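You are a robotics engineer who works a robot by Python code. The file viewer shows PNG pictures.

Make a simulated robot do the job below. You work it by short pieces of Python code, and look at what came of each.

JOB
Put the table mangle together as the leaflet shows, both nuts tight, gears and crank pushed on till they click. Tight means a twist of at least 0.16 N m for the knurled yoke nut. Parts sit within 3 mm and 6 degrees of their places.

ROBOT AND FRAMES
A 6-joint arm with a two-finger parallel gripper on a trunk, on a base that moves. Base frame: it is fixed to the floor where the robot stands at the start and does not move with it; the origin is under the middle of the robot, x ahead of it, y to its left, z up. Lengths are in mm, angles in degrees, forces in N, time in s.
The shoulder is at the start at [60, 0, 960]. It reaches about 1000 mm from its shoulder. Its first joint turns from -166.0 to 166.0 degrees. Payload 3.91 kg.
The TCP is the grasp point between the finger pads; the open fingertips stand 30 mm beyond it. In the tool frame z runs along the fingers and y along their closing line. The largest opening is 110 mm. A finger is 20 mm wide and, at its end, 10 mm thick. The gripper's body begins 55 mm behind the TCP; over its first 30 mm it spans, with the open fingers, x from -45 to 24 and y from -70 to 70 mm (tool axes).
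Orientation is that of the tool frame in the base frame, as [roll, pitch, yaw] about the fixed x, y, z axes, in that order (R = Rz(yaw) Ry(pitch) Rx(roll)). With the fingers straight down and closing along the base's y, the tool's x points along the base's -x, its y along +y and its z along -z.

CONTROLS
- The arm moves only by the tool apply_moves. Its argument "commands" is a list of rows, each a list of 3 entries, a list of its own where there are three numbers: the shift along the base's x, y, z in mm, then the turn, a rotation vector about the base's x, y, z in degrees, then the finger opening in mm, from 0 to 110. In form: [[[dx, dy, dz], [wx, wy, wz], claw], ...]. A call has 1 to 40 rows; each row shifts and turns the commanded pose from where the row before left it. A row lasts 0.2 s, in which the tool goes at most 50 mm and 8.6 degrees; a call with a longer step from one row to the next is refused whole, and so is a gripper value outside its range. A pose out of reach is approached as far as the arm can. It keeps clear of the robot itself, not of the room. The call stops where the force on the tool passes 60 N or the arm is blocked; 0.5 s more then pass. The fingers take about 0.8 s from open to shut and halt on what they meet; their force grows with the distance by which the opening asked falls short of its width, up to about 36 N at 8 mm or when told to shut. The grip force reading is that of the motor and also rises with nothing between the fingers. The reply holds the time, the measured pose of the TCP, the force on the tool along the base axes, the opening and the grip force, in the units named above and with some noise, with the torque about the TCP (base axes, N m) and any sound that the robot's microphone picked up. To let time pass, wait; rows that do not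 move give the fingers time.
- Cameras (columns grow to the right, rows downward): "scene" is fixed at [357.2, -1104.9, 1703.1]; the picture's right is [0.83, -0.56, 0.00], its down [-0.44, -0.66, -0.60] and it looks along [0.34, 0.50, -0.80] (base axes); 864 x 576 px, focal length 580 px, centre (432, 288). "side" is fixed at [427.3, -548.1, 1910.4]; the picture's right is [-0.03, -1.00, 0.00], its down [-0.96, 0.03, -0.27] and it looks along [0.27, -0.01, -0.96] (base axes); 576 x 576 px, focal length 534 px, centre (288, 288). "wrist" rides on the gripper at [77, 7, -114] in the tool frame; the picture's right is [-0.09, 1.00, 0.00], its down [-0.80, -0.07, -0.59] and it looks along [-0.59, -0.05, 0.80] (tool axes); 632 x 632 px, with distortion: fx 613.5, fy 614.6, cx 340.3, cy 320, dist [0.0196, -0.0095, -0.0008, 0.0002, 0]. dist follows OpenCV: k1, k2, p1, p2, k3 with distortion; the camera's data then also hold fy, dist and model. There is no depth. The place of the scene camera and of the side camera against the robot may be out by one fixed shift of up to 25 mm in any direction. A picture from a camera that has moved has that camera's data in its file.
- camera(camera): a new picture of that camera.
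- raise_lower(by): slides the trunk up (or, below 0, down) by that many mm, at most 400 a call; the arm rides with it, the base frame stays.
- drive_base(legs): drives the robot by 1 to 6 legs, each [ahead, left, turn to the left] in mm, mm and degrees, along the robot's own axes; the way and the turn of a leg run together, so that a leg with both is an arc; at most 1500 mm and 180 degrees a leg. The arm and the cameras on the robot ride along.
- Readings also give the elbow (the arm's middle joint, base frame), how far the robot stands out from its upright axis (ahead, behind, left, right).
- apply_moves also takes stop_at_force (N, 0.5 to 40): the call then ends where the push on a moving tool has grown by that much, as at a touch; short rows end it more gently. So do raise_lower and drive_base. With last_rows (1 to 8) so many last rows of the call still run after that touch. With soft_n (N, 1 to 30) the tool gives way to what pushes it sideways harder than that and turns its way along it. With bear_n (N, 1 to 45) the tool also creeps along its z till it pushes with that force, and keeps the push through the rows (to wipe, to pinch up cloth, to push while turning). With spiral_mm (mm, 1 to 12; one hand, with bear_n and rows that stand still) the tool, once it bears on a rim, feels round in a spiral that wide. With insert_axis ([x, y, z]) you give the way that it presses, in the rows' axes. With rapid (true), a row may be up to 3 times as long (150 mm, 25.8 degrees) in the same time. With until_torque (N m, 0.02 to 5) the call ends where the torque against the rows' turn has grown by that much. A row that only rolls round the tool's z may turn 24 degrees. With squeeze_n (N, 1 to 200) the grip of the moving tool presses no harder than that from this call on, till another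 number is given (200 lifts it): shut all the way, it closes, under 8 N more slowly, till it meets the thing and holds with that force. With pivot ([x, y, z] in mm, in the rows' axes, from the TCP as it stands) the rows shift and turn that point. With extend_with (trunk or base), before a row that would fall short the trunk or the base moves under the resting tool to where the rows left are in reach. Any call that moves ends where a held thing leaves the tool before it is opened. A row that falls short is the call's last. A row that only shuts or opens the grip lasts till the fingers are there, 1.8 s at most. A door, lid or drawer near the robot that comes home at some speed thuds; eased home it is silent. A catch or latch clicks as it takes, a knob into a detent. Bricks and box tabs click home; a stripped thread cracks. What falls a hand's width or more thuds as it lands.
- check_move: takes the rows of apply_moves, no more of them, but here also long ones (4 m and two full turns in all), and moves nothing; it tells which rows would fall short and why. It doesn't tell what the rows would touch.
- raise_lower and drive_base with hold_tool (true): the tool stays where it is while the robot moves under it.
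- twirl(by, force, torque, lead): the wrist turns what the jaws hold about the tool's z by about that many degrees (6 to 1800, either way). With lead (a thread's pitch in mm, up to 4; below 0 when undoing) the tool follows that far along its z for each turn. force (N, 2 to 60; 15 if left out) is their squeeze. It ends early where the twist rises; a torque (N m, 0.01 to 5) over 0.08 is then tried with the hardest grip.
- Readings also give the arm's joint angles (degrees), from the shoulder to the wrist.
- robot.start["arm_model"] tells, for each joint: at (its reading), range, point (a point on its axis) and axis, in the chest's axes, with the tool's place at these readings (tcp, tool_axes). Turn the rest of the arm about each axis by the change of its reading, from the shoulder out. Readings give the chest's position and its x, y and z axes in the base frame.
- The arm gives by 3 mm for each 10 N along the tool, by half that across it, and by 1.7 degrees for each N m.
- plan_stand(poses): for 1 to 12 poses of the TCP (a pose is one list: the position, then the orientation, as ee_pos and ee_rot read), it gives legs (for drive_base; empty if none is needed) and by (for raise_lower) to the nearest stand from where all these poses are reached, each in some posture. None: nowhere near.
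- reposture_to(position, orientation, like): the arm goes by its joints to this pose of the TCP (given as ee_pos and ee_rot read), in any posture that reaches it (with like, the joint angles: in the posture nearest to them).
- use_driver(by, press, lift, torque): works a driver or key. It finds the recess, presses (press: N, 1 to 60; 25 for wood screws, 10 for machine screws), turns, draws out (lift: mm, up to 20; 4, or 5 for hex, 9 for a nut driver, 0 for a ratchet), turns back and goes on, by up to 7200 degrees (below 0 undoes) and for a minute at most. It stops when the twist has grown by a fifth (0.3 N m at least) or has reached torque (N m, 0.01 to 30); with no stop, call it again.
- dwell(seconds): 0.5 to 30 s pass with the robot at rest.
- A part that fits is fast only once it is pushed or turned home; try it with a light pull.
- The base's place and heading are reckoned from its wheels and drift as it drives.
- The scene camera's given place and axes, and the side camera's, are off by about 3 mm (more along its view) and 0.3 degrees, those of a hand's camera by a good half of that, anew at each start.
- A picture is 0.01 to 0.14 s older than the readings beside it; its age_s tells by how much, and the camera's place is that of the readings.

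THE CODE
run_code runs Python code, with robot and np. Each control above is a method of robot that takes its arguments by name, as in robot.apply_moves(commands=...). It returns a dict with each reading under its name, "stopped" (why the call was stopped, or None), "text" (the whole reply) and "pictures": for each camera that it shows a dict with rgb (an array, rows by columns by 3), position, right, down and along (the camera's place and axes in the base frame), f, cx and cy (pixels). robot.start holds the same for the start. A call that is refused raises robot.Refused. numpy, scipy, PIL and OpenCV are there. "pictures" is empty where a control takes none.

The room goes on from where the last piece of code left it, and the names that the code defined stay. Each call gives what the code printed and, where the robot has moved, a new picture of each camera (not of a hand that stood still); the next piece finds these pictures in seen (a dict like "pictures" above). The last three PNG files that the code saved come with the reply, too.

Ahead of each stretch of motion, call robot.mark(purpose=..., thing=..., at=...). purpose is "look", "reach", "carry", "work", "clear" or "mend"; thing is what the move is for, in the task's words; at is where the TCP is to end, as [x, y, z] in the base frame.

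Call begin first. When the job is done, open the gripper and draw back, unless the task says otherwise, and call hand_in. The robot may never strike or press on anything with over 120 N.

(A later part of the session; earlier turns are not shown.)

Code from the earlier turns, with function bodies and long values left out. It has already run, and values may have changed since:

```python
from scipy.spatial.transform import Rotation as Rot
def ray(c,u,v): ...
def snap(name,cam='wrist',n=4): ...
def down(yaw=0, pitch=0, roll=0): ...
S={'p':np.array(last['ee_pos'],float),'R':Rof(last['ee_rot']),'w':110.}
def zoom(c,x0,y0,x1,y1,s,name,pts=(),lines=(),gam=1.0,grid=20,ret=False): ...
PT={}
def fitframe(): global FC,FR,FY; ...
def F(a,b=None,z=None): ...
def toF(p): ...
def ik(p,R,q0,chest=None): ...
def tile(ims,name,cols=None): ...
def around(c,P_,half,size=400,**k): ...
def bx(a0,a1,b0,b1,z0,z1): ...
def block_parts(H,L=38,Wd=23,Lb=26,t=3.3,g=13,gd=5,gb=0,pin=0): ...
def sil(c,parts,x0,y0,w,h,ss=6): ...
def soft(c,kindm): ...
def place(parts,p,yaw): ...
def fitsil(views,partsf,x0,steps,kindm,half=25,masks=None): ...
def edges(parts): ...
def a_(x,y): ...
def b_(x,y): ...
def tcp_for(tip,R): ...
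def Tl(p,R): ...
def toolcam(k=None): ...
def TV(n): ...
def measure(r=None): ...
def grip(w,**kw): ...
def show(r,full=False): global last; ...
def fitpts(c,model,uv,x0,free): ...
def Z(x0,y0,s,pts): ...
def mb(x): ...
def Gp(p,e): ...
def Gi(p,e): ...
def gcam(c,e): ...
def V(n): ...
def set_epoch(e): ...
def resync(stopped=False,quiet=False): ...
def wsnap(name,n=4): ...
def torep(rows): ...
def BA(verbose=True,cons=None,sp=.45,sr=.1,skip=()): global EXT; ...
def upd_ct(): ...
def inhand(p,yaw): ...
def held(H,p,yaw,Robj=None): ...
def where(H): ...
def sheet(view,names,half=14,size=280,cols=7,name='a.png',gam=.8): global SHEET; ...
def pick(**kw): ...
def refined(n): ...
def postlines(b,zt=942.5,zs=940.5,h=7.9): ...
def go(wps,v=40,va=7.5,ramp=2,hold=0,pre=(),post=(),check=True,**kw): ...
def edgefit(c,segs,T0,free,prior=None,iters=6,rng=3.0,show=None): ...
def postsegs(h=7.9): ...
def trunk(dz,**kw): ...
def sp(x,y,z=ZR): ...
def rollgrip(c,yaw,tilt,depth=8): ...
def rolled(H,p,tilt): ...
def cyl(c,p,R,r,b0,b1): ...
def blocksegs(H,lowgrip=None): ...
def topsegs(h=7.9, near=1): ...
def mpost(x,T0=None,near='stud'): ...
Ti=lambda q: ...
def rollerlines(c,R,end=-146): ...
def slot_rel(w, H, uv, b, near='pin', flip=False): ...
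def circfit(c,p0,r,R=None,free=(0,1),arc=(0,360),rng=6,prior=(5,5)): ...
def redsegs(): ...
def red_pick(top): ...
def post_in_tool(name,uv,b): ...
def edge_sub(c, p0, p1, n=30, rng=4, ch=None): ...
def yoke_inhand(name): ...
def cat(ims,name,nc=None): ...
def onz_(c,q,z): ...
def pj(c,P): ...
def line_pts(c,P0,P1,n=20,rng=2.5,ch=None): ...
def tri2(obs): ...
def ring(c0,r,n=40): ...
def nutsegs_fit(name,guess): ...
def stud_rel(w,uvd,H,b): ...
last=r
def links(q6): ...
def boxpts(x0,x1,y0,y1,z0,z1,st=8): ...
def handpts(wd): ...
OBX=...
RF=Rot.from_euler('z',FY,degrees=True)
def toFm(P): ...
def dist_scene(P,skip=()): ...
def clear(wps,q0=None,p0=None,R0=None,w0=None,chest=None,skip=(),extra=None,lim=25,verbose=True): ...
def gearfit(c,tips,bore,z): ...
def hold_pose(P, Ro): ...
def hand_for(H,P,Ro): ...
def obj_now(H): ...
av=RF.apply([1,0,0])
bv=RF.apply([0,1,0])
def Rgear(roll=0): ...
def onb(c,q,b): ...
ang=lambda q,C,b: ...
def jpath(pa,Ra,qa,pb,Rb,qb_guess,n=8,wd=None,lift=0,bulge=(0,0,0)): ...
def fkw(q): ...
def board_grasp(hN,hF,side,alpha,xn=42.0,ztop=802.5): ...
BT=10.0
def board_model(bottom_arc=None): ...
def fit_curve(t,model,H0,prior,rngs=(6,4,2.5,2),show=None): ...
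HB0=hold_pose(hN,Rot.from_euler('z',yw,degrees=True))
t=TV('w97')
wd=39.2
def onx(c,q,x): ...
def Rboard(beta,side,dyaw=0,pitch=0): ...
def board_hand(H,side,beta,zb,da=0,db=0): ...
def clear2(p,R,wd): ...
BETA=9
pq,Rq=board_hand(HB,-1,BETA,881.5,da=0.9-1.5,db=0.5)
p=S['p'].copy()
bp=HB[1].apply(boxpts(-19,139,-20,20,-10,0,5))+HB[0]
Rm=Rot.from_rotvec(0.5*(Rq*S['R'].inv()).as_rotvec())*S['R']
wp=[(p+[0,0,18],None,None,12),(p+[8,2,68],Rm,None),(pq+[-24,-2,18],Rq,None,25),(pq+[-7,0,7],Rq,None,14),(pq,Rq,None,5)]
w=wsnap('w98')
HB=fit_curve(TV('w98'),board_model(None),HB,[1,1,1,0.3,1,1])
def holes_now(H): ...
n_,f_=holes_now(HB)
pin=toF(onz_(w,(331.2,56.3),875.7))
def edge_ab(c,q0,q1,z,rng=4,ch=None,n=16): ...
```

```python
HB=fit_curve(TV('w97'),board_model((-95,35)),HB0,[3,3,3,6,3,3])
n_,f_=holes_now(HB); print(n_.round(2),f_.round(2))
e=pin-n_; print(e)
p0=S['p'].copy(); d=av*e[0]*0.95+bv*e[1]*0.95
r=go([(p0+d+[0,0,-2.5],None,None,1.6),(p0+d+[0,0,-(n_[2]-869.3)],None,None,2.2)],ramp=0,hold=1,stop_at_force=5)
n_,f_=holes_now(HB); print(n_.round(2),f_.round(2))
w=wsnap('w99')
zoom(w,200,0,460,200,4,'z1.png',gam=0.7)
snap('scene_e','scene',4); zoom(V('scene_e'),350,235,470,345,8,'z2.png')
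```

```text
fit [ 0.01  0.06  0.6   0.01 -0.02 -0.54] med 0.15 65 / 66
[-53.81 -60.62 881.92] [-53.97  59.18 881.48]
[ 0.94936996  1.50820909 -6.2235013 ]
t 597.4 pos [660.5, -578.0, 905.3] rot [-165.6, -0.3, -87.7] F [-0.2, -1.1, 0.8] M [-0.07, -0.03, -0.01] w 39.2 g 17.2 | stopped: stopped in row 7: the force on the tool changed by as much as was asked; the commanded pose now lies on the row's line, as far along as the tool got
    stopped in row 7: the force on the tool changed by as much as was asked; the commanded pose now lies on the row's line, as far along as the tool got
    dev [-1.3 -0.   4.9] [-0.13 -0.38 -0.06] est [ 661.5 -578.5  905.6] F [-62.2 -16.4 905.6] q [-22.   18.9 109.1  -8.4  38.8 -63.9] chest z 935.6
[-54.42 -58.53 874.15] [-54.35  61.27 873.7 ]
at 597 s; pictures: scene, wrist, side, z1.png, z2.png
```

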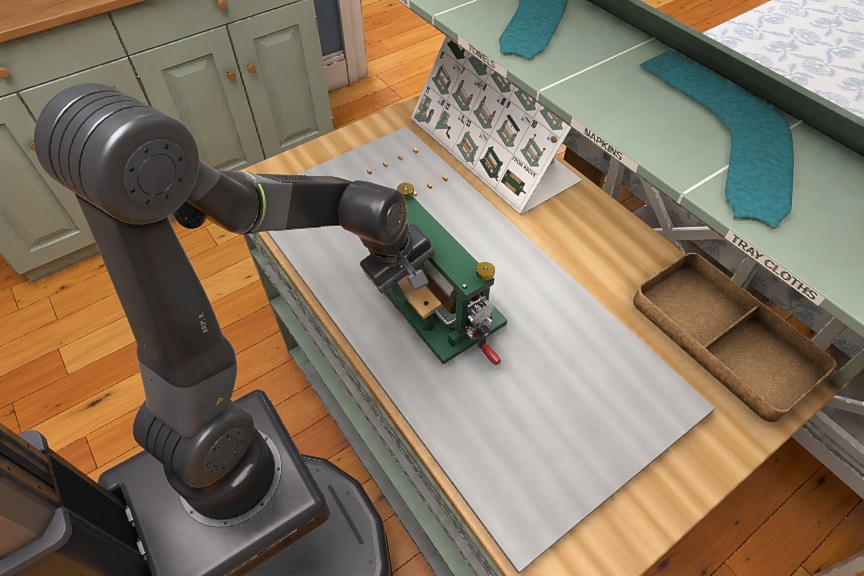

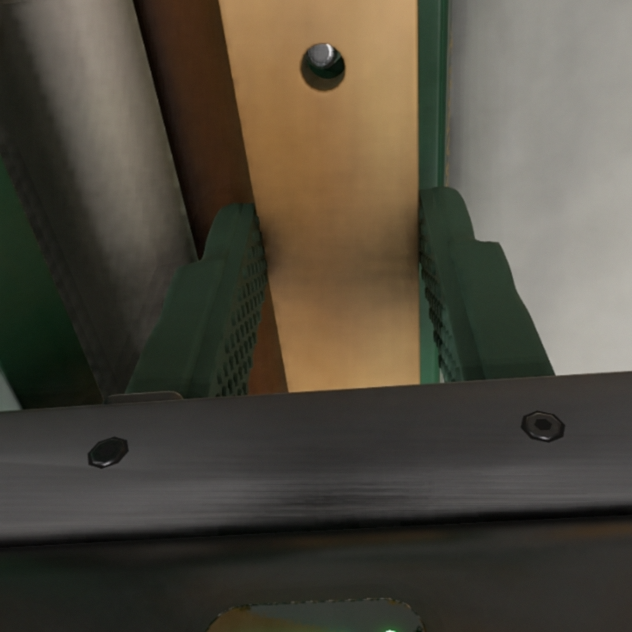

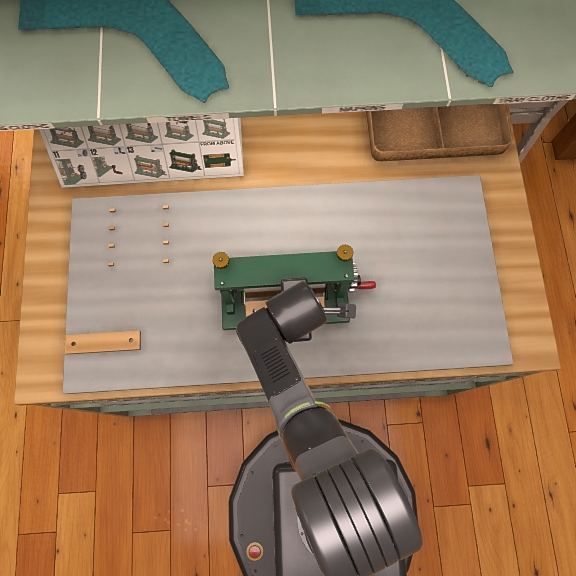

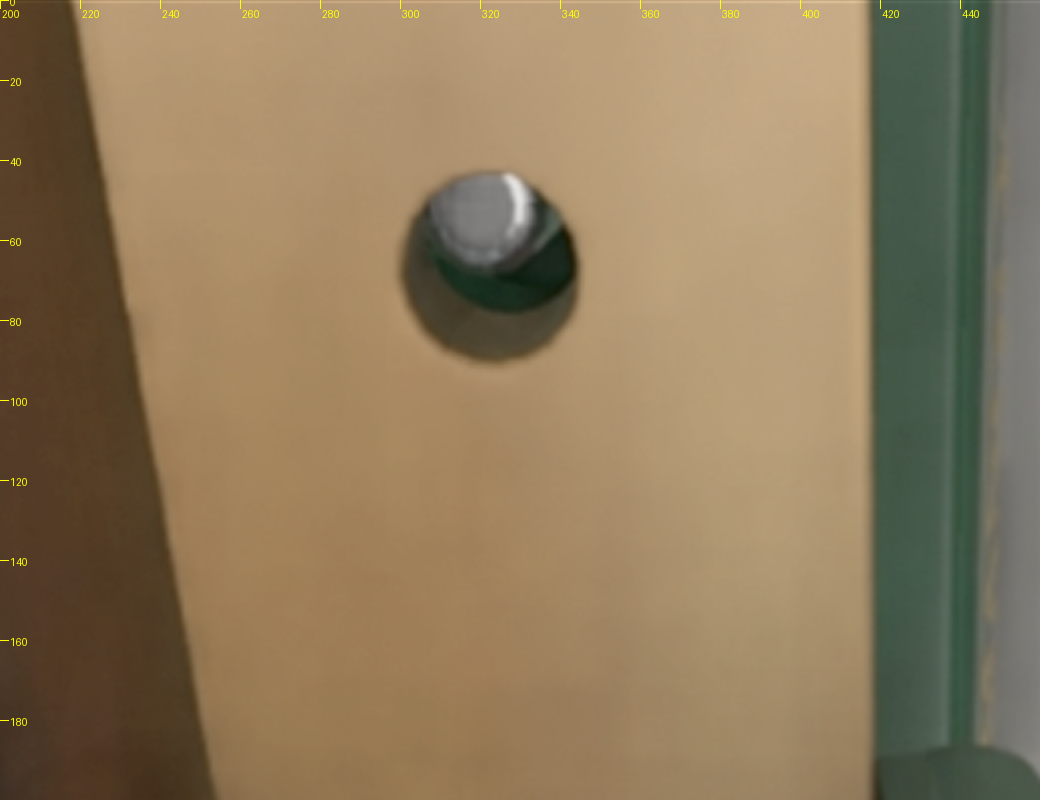

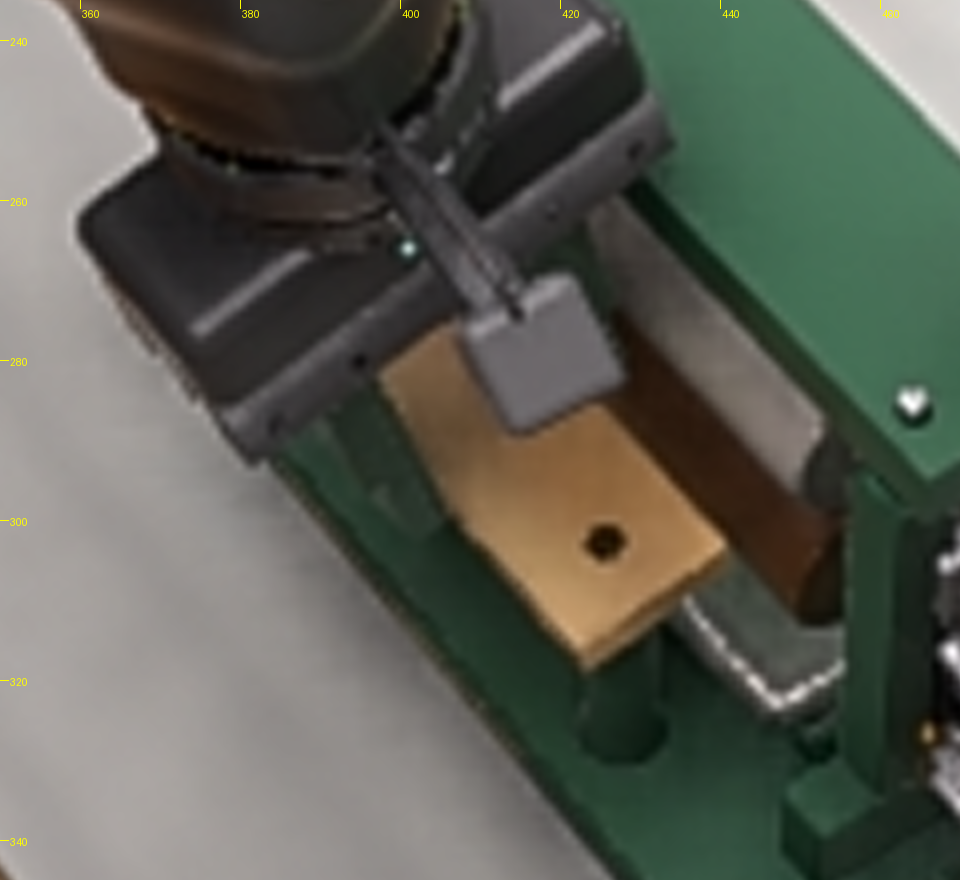

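```python
pin=toF(onz_(w,(320.6,53.6),875.7)); print('pin',pin.round(2))
HB1=fit_curve(TV('w99'),board_model(None),HB,[1,1,0.05,0.3,1,1])
n_,f_=holes_now(HB1); print(n_.round(2),f_.round(2)); e=pin-n_; print(e)
edge_ab(w,(440.5,5),(437.5,180),814,2.5); edge_ab(w,(135,5),(194,250),897,4)
```

```text
pin [-53.32 -59.48 875.7 ]
fit [-0.2   0.1   0.18 -1.34 -0.6   0.07] med 0.29 53 / 54
[-54.32 -58.62 874.35] [-54.62  61.17 875.1 ]
[ 0.99163703 -0.86096461  1.34614836]
  z 814 a0 -71.90 slope 0.17 deg rms 0.01  b -58..-3
  z 897 a0 -22.99 slope 0.02 deg rms 0.02  b -74..-20
at 597 s; pictures: none, as the robot has not moved
```

```python
robot.mark(purpose="mend",thing="front board",at=[float(x) for x in (S['p']-[0,0,5]).round()])
p0=S['p'].copy(); d=av*1.3+bv*(-0.7)
r=go([(p0+d+[0,0,0.2],None,None,1.5),(p0+d+[0,0,-5.2],None,None,1.5)],ramp=0,hold=1,stop_at_force=5)
n_,f_=holes_now(HB); print(n_.round(2),f_.round(2))
w=wsnap('w100')
zoom(w,200,0,460,200,4,'z1.png',gam=0.7)
HB1=fit_curve(TV('w100'),board_model(None),HB,[1,1,0.05,0.3,1,1]); print(holes_now(HB1))
```

```text
t 598.9 pos [661.9, -579.4, 898.5] rot [-165.6, -0.2, -87.8] F [0.1, 0.1, -0.2] M [0.03, -0.01, -0.01] w 39.2 g 17.1 | stopped: None
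    dev [ 0.6 -0.7 -1.1] [ 0.14  0.01 -0.14] est [ 663.2 -579.5  899.8] F [-60.6 -17.5 899.8] q [-21.5  19.8 109.3  -8.3  37.6 -64.2] chest z 935.6
[-52.87 -59.61 868.28] [-52.59  60.19 868.02]
fit [-0.12  0.12  0.09 -1.97 -0.52  0.07] med 0.37 53 / 54
(array([-52.66449939, -59.63124687, 868.40622882]), array([-52.72000891,  60.16607015, 869.20607573]))
at 599 s; pictures: scene, wrist, side, z1.png
```

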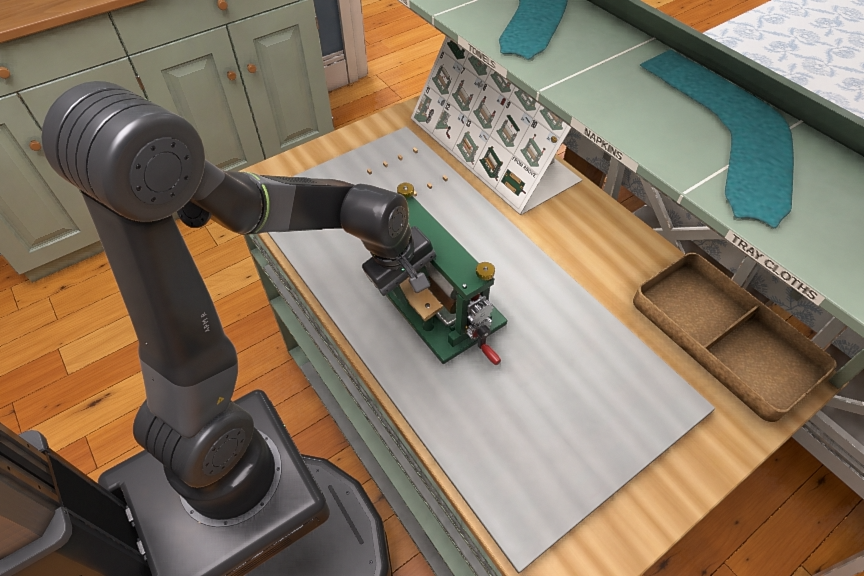

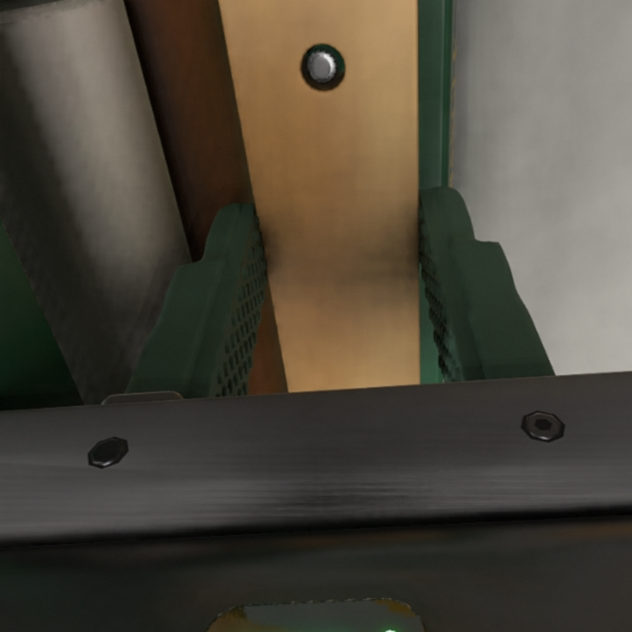

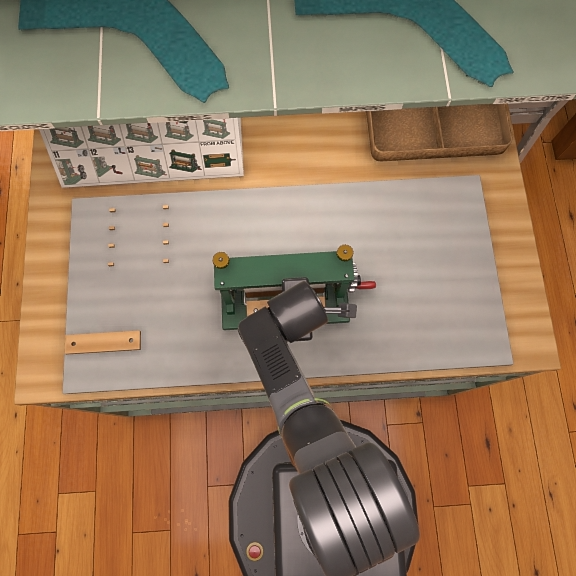

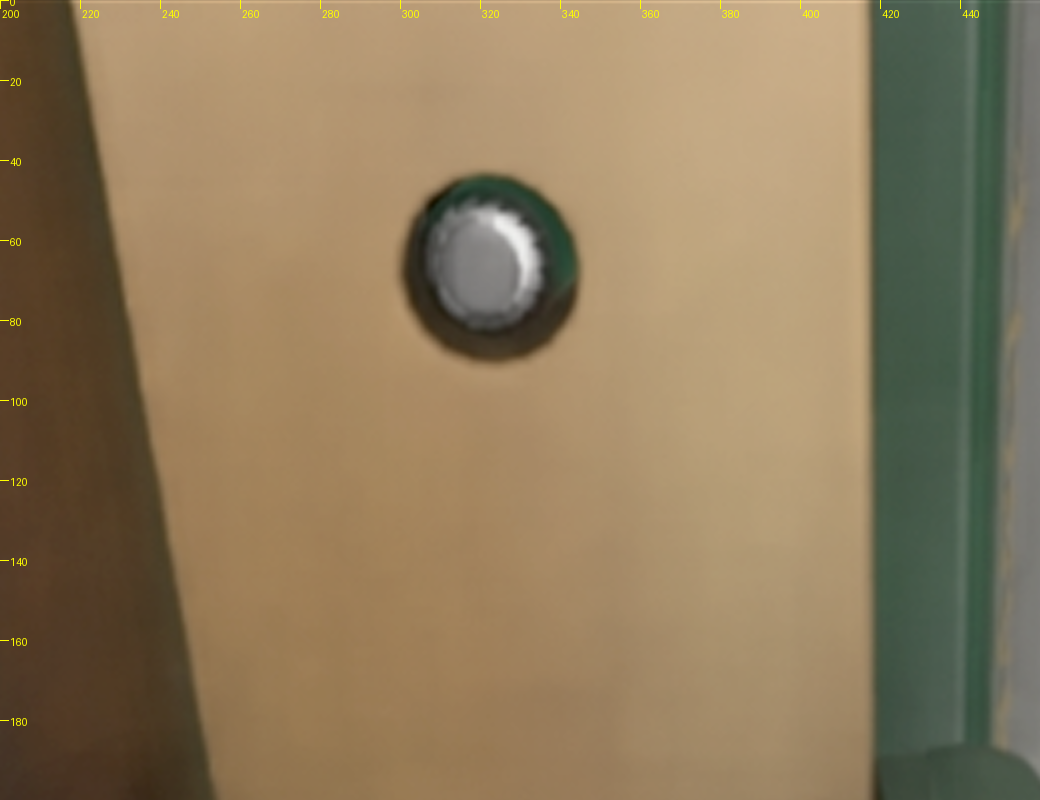

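```python
robot.mark(purpose="clear",thing="front board",at=[float(x) for x in (S['p']+[-28,0,40]).round()])
r=grip(43)
w=wsnap('w101')
zoom(w,200,0,460,200,4,'z1.png',gam=0.7)
print(last['text'][-200:])
pk,Rk,yw=board_grasp(PT['bdB_R'],PT['bdB_L'],+1,5); ph=pk+[0,0,36]
p=S['p'].copy(); R0=S['R']
OBX['boardF']=(-74,-33,-79,79,862,874)
wp=[(p-av*4+[0,0,10],None,43,8),(p-av*26+[0,8,36],None,48,20),(np.array([618,-400,925.]),Rot.from_rotvec(bv*-9,degrees=True)*down(92),54),(ph+[0,-25,26],Rk,56),(ph,Rk,56,16)]
q1,p1,R1=clear(wp,w0=43,lim=25)
q1,p1,R1=clear([(pk,Rk,50)],q1,p1,R1,56,lim=20)
```

```text
t 599.6 pos [661.6, -579.3, 898.1] rot [-165.6, -0.2, -87.8] F [0.1, 0.5, 0.3] M [-0.02, -0.01, 0.01] w 43.6 g 0.0 | stopped: None
    mean force: [0.44, 0.07, -0.22]
    dev [ 0.  -0.2 -0.9] [ 0.06  0.03 -0.08] est [ 663.1 -579.6  899.4] F [-60.6 -17.6 899.4] q [-21.6  19.8 109.3  -8.3  37.6 -64.2] chest z 935.6
x, y, heading: [200.4, -654.6, 0.6]
stands out: [504.0, 280.0, 280.0, 280.0]
chest position: [201.4, -652.9, 935.6]
chest axes: [[1.0, 0.0096, -0.0005], [-0.0096, 1.0, -0.0003], [0.0005, 0.0003, 1.0]]
  tip-boardF 3 row 0/30 at [ 660. -580.  907.]
  tip-roll 3 row 0/30 at [ 660. -580.  907.]
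  finger-roll 4 row 0/30 at [ 660. -580.  907.]
  finger-yoke 6 row 0/30 at [ 660. -580.  907.]
  body-yoke 11 row 0/30 at [ 660. -580.  907.]
  tip-yoke 23 row 2/30 at [ 639. -573.  933.]
  finger-colL 23 row 9/30 at [ 626. -473.  929.]
  tip-colL 24 row 9/30 at [ 626. -473.  929.]
  finger-boardF 24 row 0/30 at [ 660. -580.  907.]
  q end [-56.  48.  65.   4.  70. -37.] min [-56.  14.  65.  -9.  39. -65.] max [-21.  48. 110.   4.  71. -37.] min|J6| 39 maxstep 2.9
  tip-mat 0 row 2/3 at [ 630. -194.  826.]
  q end [-56.  51.  67.   4.  65. -38.] min [-56.  49.  66.   4.  65. -38.] max [-56.  51.  67.   4.  68. -38.] min|J6| 65 maxstep 1.4
at 600 s; pictures: scene, wrist, side, z1.png
```

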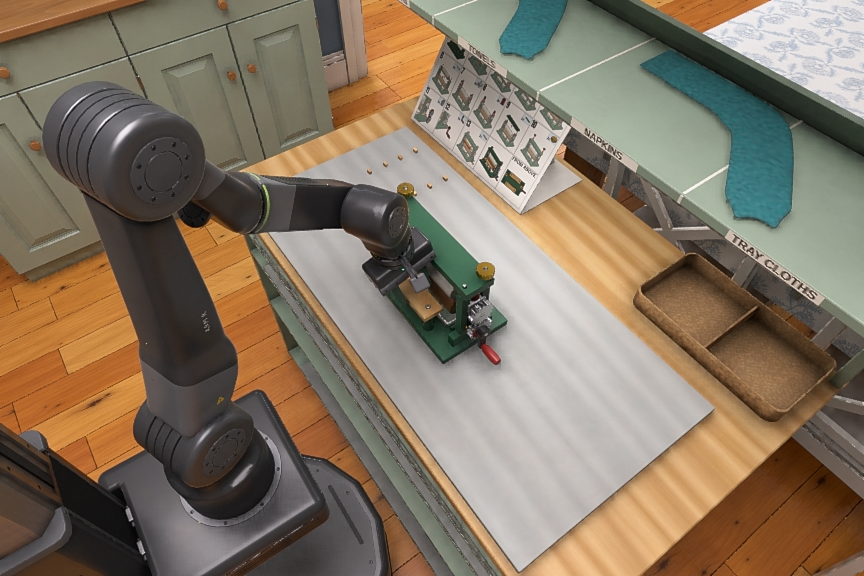

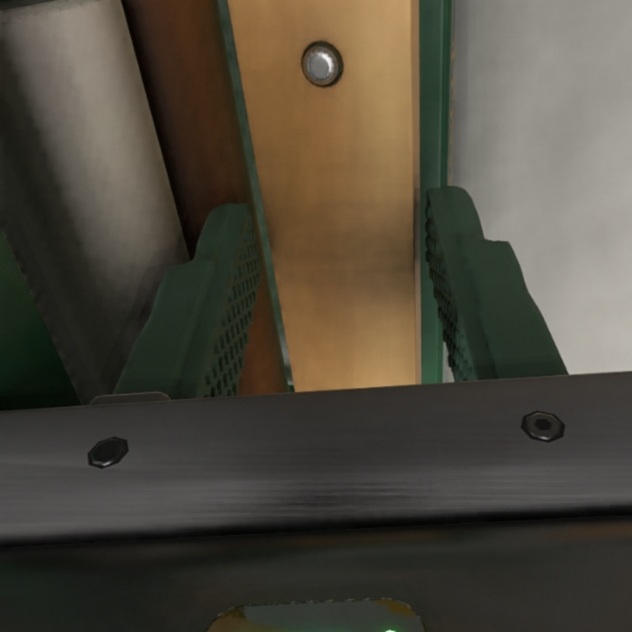

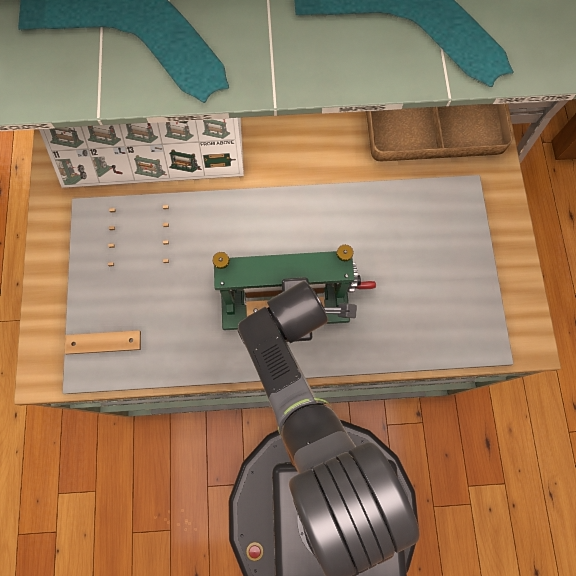

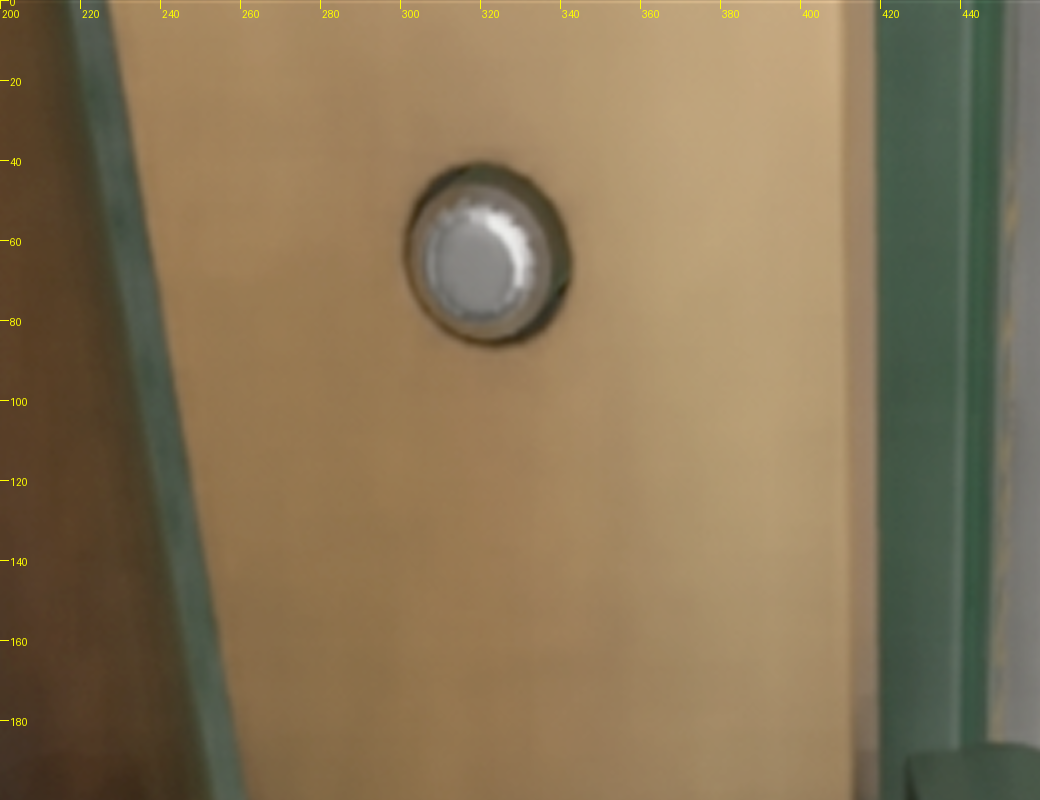

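```python
robot.mark(purpose="reach",thing="rear board",at=[float(x) for x in pk.round()])
r=go(wp,v=45,hold=2)
w=wsnap('w102')
snap('scene_f','scene',5); snap('side_f','side',5)
zoom(w,200,0,460,400,2.4,'z1.png')
zoom(V('scene_f'),350,170,530,380,5,'z2.png')
```

```text
t 603.9 pos [629.9, -192.0, 863.5] rot [174.8, 0.0, -88.0] F [-1.0, -0.3, 0.0] M [0.0, 0.01, -0.01] w 55.4 g 0.1 | stopped: None
    mean force: [0.32, -0.06, 0.04]
    dev [1.5 0.8 1.2] [0.05 0.22 0.06] est [ 630.4 -193.2  862.5] F [-80.5 369.7 862.5] q [-55.5  48.3  64.5   4.6  70.2 -37.6] chest z 935.8
at 604 s; pictures: scene, wrist, side, z1.png, z2.png
```

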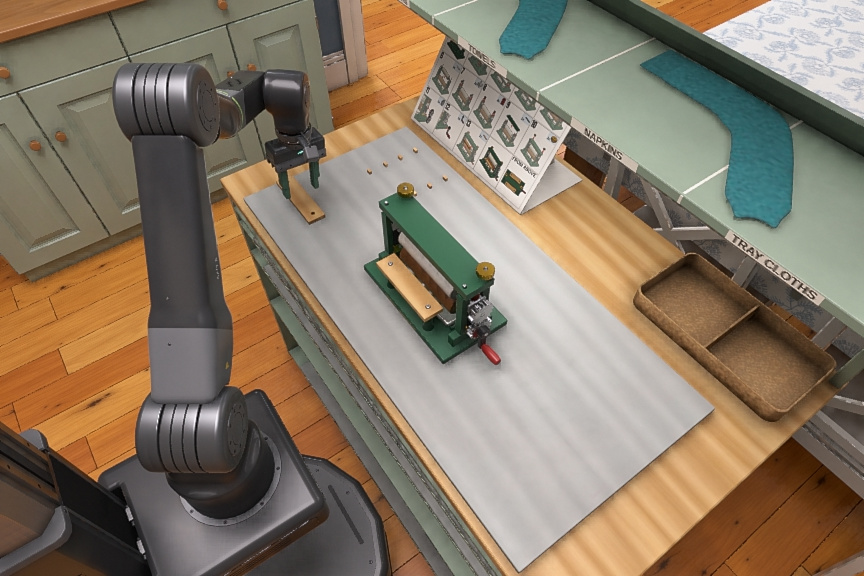

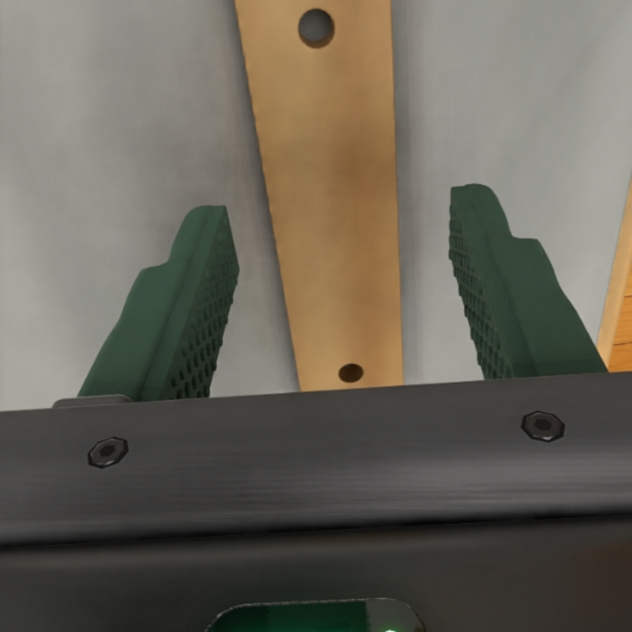

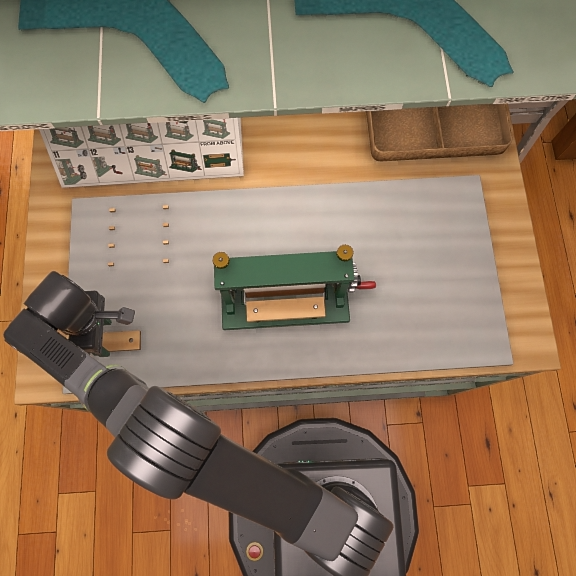

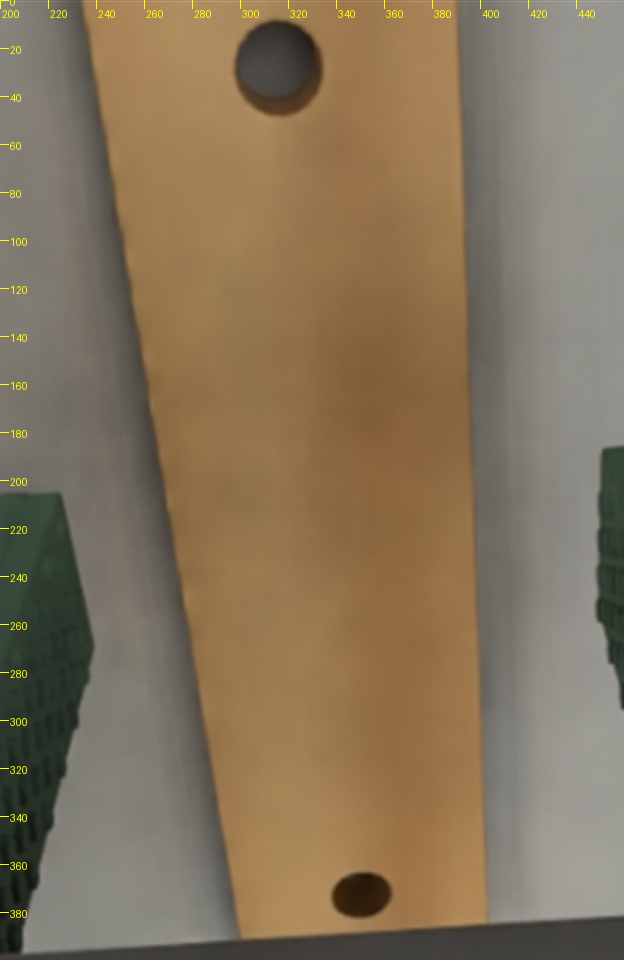

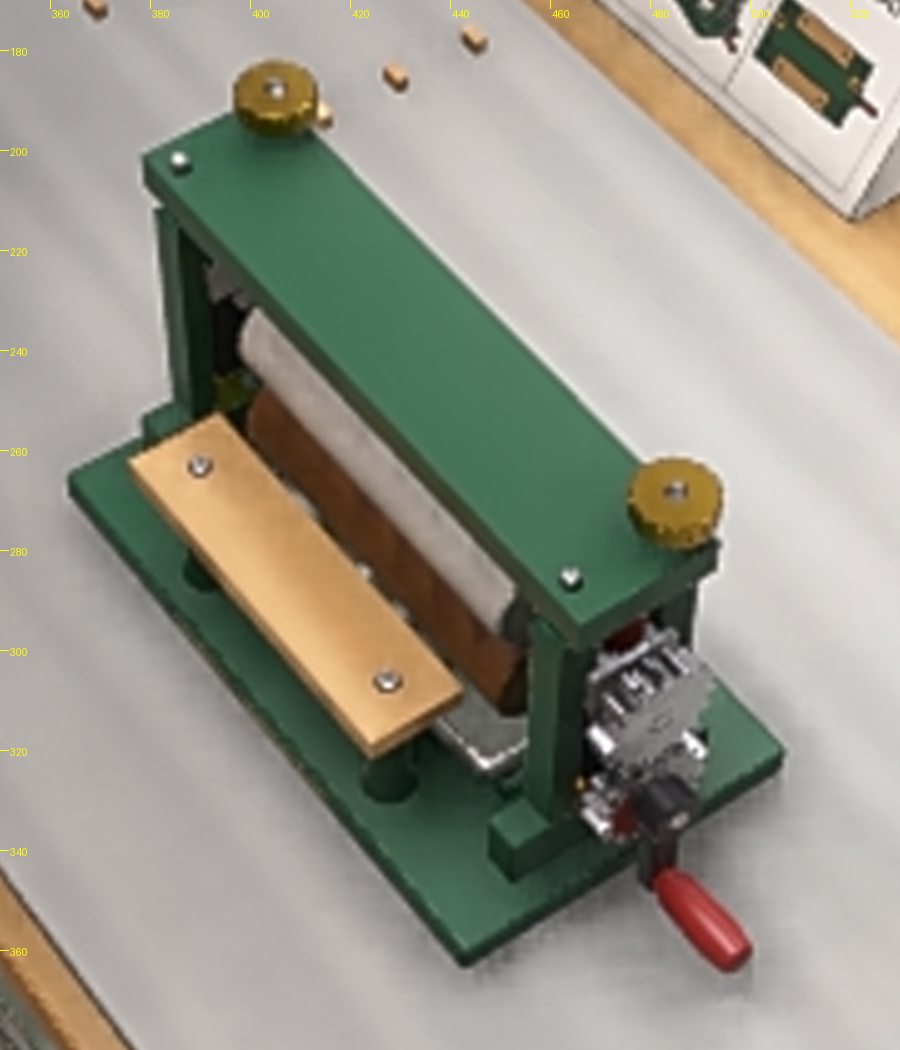

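```python
hN=onz_(w,(316.0,28.1),802.6); hF=onz_(w,(350.7,372.5),802.6); print(hN,hF,np.linalg.norm(hF-hN))
pk,Rk,yw=board_grasp(hN,hF,+1,5); print(pk,yw)
r=go([(pk+[0,0,9],Rk,52,12),(pk,Rk,49,4.5)],ramp=1,hold=1,stop_at_force=6)
grip(0,squeeze_n=20)
w=wsnap('w103')
zoom(w,200,0,460,200,4,'z2.png')
def plane2d(c,E):
    """line in the (a,z) plane on which an edge parallel to b lies"""
    out=[]
    for q in E:
        o,d=ray(c,*q); o=toFm(o[None])[0]; d=RF.inv().apply(d); out.append([o[0],o[2],d[0]/d[2]])
    return np.median(np.array(out),0)
L={}
L['top w75']=plane2d(V('w75'),edge_sub(V('w75'),(270,27),(520,3),10,3)); L['low w75']=plane2d(V('w75'),edge_sub(V('w75'),(270,14.5),(290,12.8),5,3))
L['top w98']=plane2d(V('w98'),edge_sub(V('w98'),(2,262),(66,400),10,5)); L['low w98']=plane2d(V('w98'),edge_sub(V('w98'),(2,15),(128,372),10,5))
for k,v in L.items(): print(k,v.round(3))
for k in('top','low'):
    a,b=L[k+' w75'],L[k+' w98']; z=(b[0]-a[0]-b[1]*b[2]+a[1]*a[2])/(a[2]-b[2]); print(k,a[0]+(z-a[1])*a[2],z)
sf=V('scene_f'); sdf=V('side_f')
cs_=[F(a,b,962) for a in(-29.1,29.1) for b in(-129.5,129.5)]+[F(-29.1,-129.5,945.3),F(29.1,-129.5,945.3),F(-29.1,129.5,945.3)]
cat([zoom(sf,368,185,408,225,12,'t.png',pts=cs_,ret=True),zoom(sf,455,268,500,308,12,'t.png',pts=cs_,ret=True),zoom(sdf,205,248,245,298,10,'t.png',pts=cs_,ret=True),zoom(sdf,330,242,370,292,10,'t.png',pts=cs_,ret=True)],'z1.png',2)
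```

```text
[ 629.37470249 -236.01163553  802.6       ] [ 625.74162909 -116.89248005  802.6       ] 119.17454603756343
[ 630.5429082  -193.95647579  825.80051323] 91.74695045980909
t 606.0 pos [629.7, -193.7, 826.7] rot [174.8, 0.2, -88.0] F [0.4, -1.0, 0.0] M [-0.03, 0.01, -0.01] w 48.9 g 0.0 | stopped: None
    dev [ 0.7 -1.   0.3] [0.22 0.15 0.16] est [ 630.9 -194.5  826. ] F [-80.  368.4 826. ] q [-55.5  50.9  66.4   4.7  65.5 -38. ] chest z 935.8
t 607.1 pos [629.7, -193.5, 826.4] rot [174.8, 0.0, -88.0] F [0.7, 0.8, 0.0] M [0.01, 0.01, 0.03] w 39.2 g 17.1 | stopped: None
    mean force: [-0.23, 0.0, 0.04]
    dev [-0.1 -0.5  0.3] [-0.05  0.2   0.23] est [ 630.7 -194.5  826.1] F [-80.3 368.4 826.1] q [-55.5  51.   66.2   4.8  65.8 -38. ] chest z 935.8
top w75 [ -54.849 1116.224   -0.182]
low w75 [ -54.849 1116.224   -0.163]
top w98 [ -95.372 1023.02    -1.131]
low w98 [ -95.372 1023.02    -0.895]
top -26.899963512936797 962.4901182594273
low -27.187414292499465 946.8680579424223
at 607 s; pictures: scene, wrist, side, z2.png, z1.png
```

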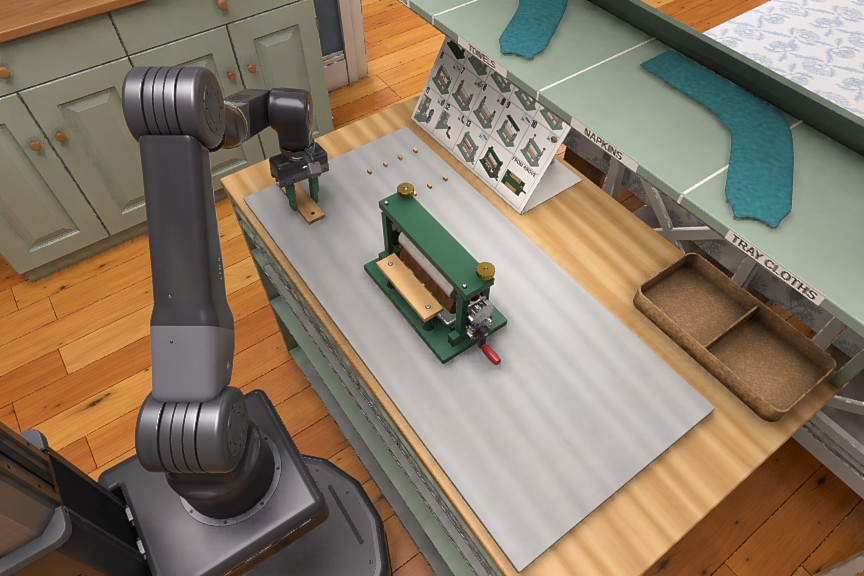

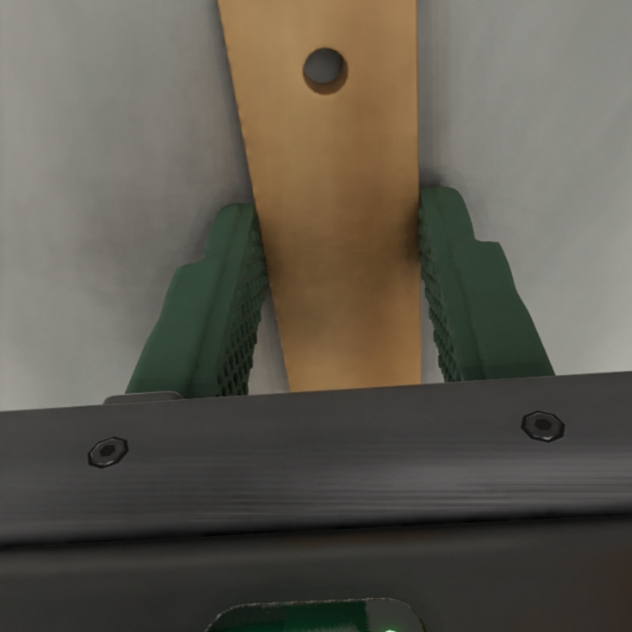

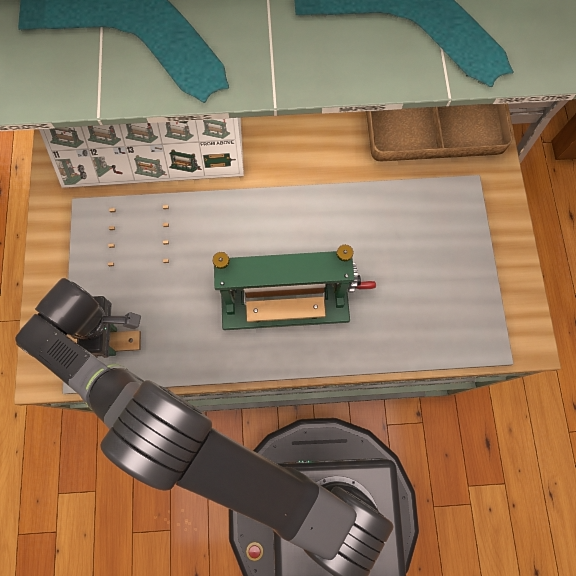

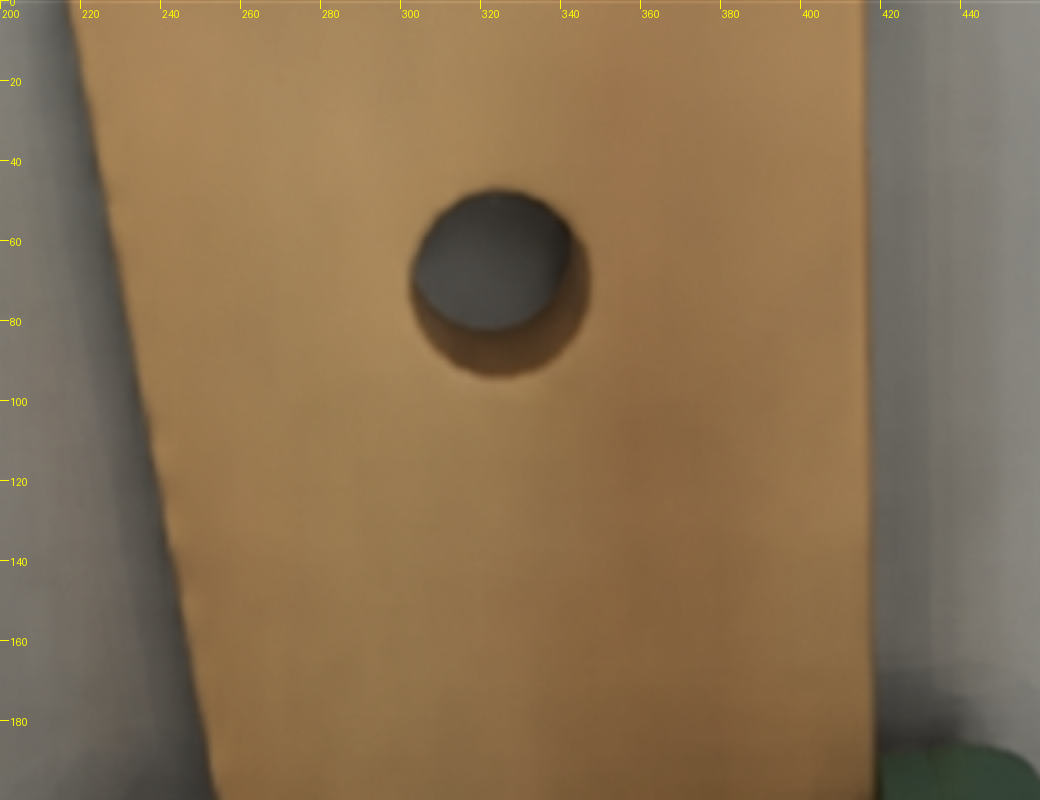

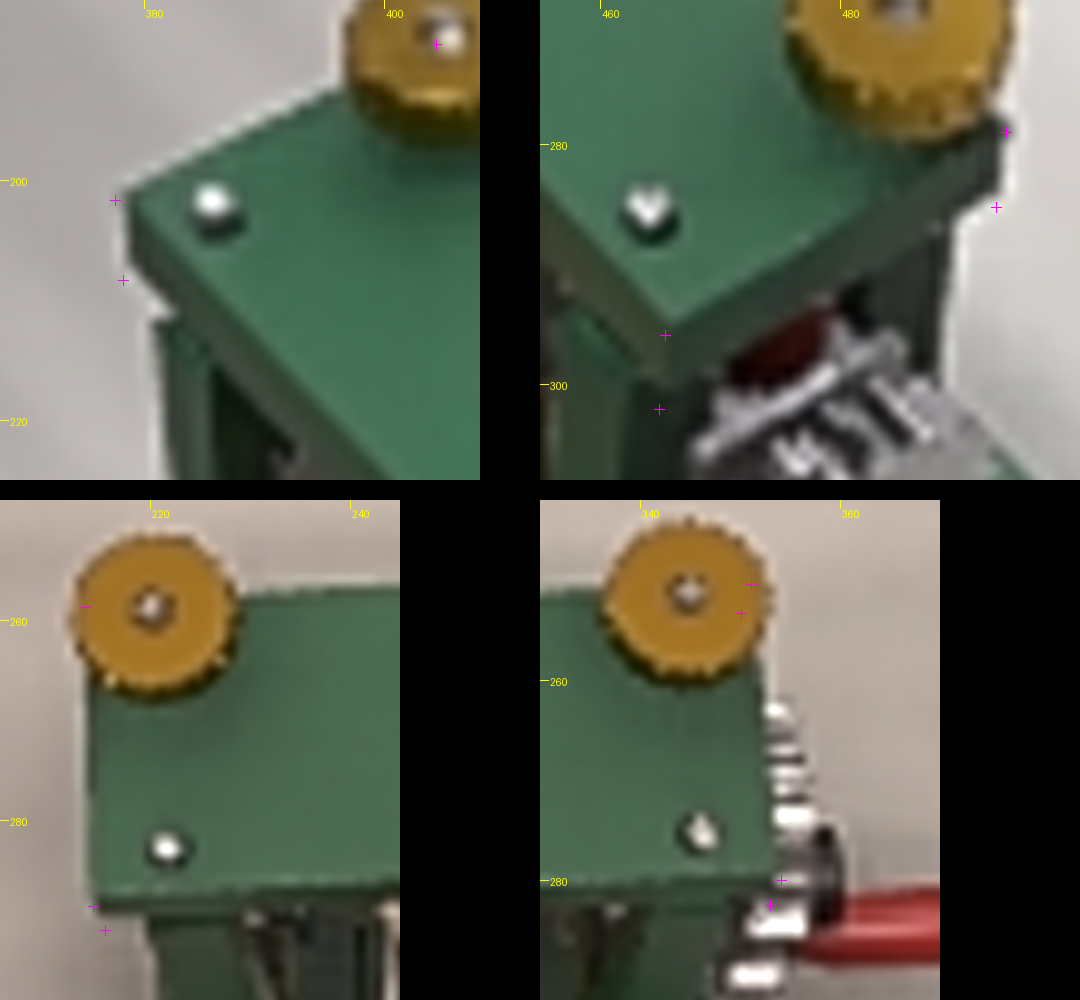

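```python
hN=onz_(w,(324.9,70.8),802.6)
HB0=hold_pose(hN,Rot.from_euler('z',yw,degrees=True))
HB=fit_curve(TV('w103'),board_model((-45,80)),HB0,[3,3,3,6,3,3],show=(200,0,460,200,4))
print(HB[0],HB[1].as_euler('xyz',degrees=True),'world',(S['tR']*HB[1]).as_euler('xyz',degrees=True))
BETA=10
OBX['yoke']=(-27,31.2,-129.5,129.5,946.5,962.6); OBX['nutL']=(7,37.5,99.5,130,962,983); OBX['nutR']=(7,37.5,-130,-99.5,962,983)
pq,Rq=board_hand(HB,+1,BETA,881.5,da=1.0+1.5,db=0.5); print(pq,toF(pq))
p=S['p'].copy()
bp=HB[1].apply(boxpts(-19,139,-20,20,-10,0,5))+HB[0]
Rl=lambda a: Rot.from_rotvec(bv*(a-15),degrees=True)*Rq
wp=[(p+[0,0,18],None,None,12),(p+[45,-25,72],None,None),(F(62,250,935),Rl(7),None),(F(86,150,938),Rl(9),None),(F(84,10,932),Rl(13),None),(pq+av*8+[0,0,7],Rq,None,14),(pq,Rq,None,5)]
clear(wp,w0=39.2,extra=bp,lim=35)
```

```text
fit [ 0.07 -0.01  0.26  0.16 -0.16  0.05] med 0.30 65 / 66
[41.19793739  0.15049614 23.28041813] [ 174.98471061    0.15076081 -179.85670967] world [ 0.16094146 -0.15986039 91.79305447]
[ 787.78157075 -575.95089848  913.71654893] [ 64.0856359  -18.04070064 913.71654893]
  held-peg+1-1 5 row 36/37 at [ 788. -576.  914.]
  held-peg+1+1 5 row 36/37 at [ 788. -576.  914.]
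  finger-yoke 5 row 36/37 at [ 788. -576.  914.]
  tip-roll 6 row 36/37 at [ 788. -576.  914.]
  finger-roll 6 row 36/37 at [ 788. -576.  914.]
  wrist-shelf 6 row 31/37 at [ 807. -540.  932.]
  held-mat 12 row 0/37 at [ 631. -194.  838.]
  tip-mat 13 row 0/37 at [ 631. -194.  838.]
  held-roll 15 row 36/37 at [ 788. -576.  914.]
  finger-nutL 16 row 25/37 at [ 805. -452.  936.]
  body-yoke 16 row 36/37 at [ 788. -576.  914.]
  body-nutL 17 row 27/37 at [ 806. -481.  935.]
  finger-colL 20 row 26/37 at [ 805. -466.  935.]
  tip-colL 22 row 26/37 at [ 805. -466.  935.]
  held-colL 24 row 19/37 at [ 792. -365.  937.]
  tip-yoke 25 row 33/37 at [ 800. -566.  925.]
  held-colR 26 row 36/37 at [ 788. -576.  914.]
  tip-peg+1-1 29 row 36/37 at [ 788. -576.  914.]
  tip-nutL 31 row 23/37 at [ 804. -422.  937.]
  box-yoke 31 row 36/37 at [ 788. -576.  914.]
  tip-peg+1+1 32 row 29/37 at [ 806. -511.  934.]
  q end [-13.  44.  66.   3.  85. -79.] min [-55.  44.  51.   3.  67. -79.] max [-13.  50.  66.   5.  87. -38.] min|J6| 67 maxstep 1.6
at 607 s; pictures: z1.png
```

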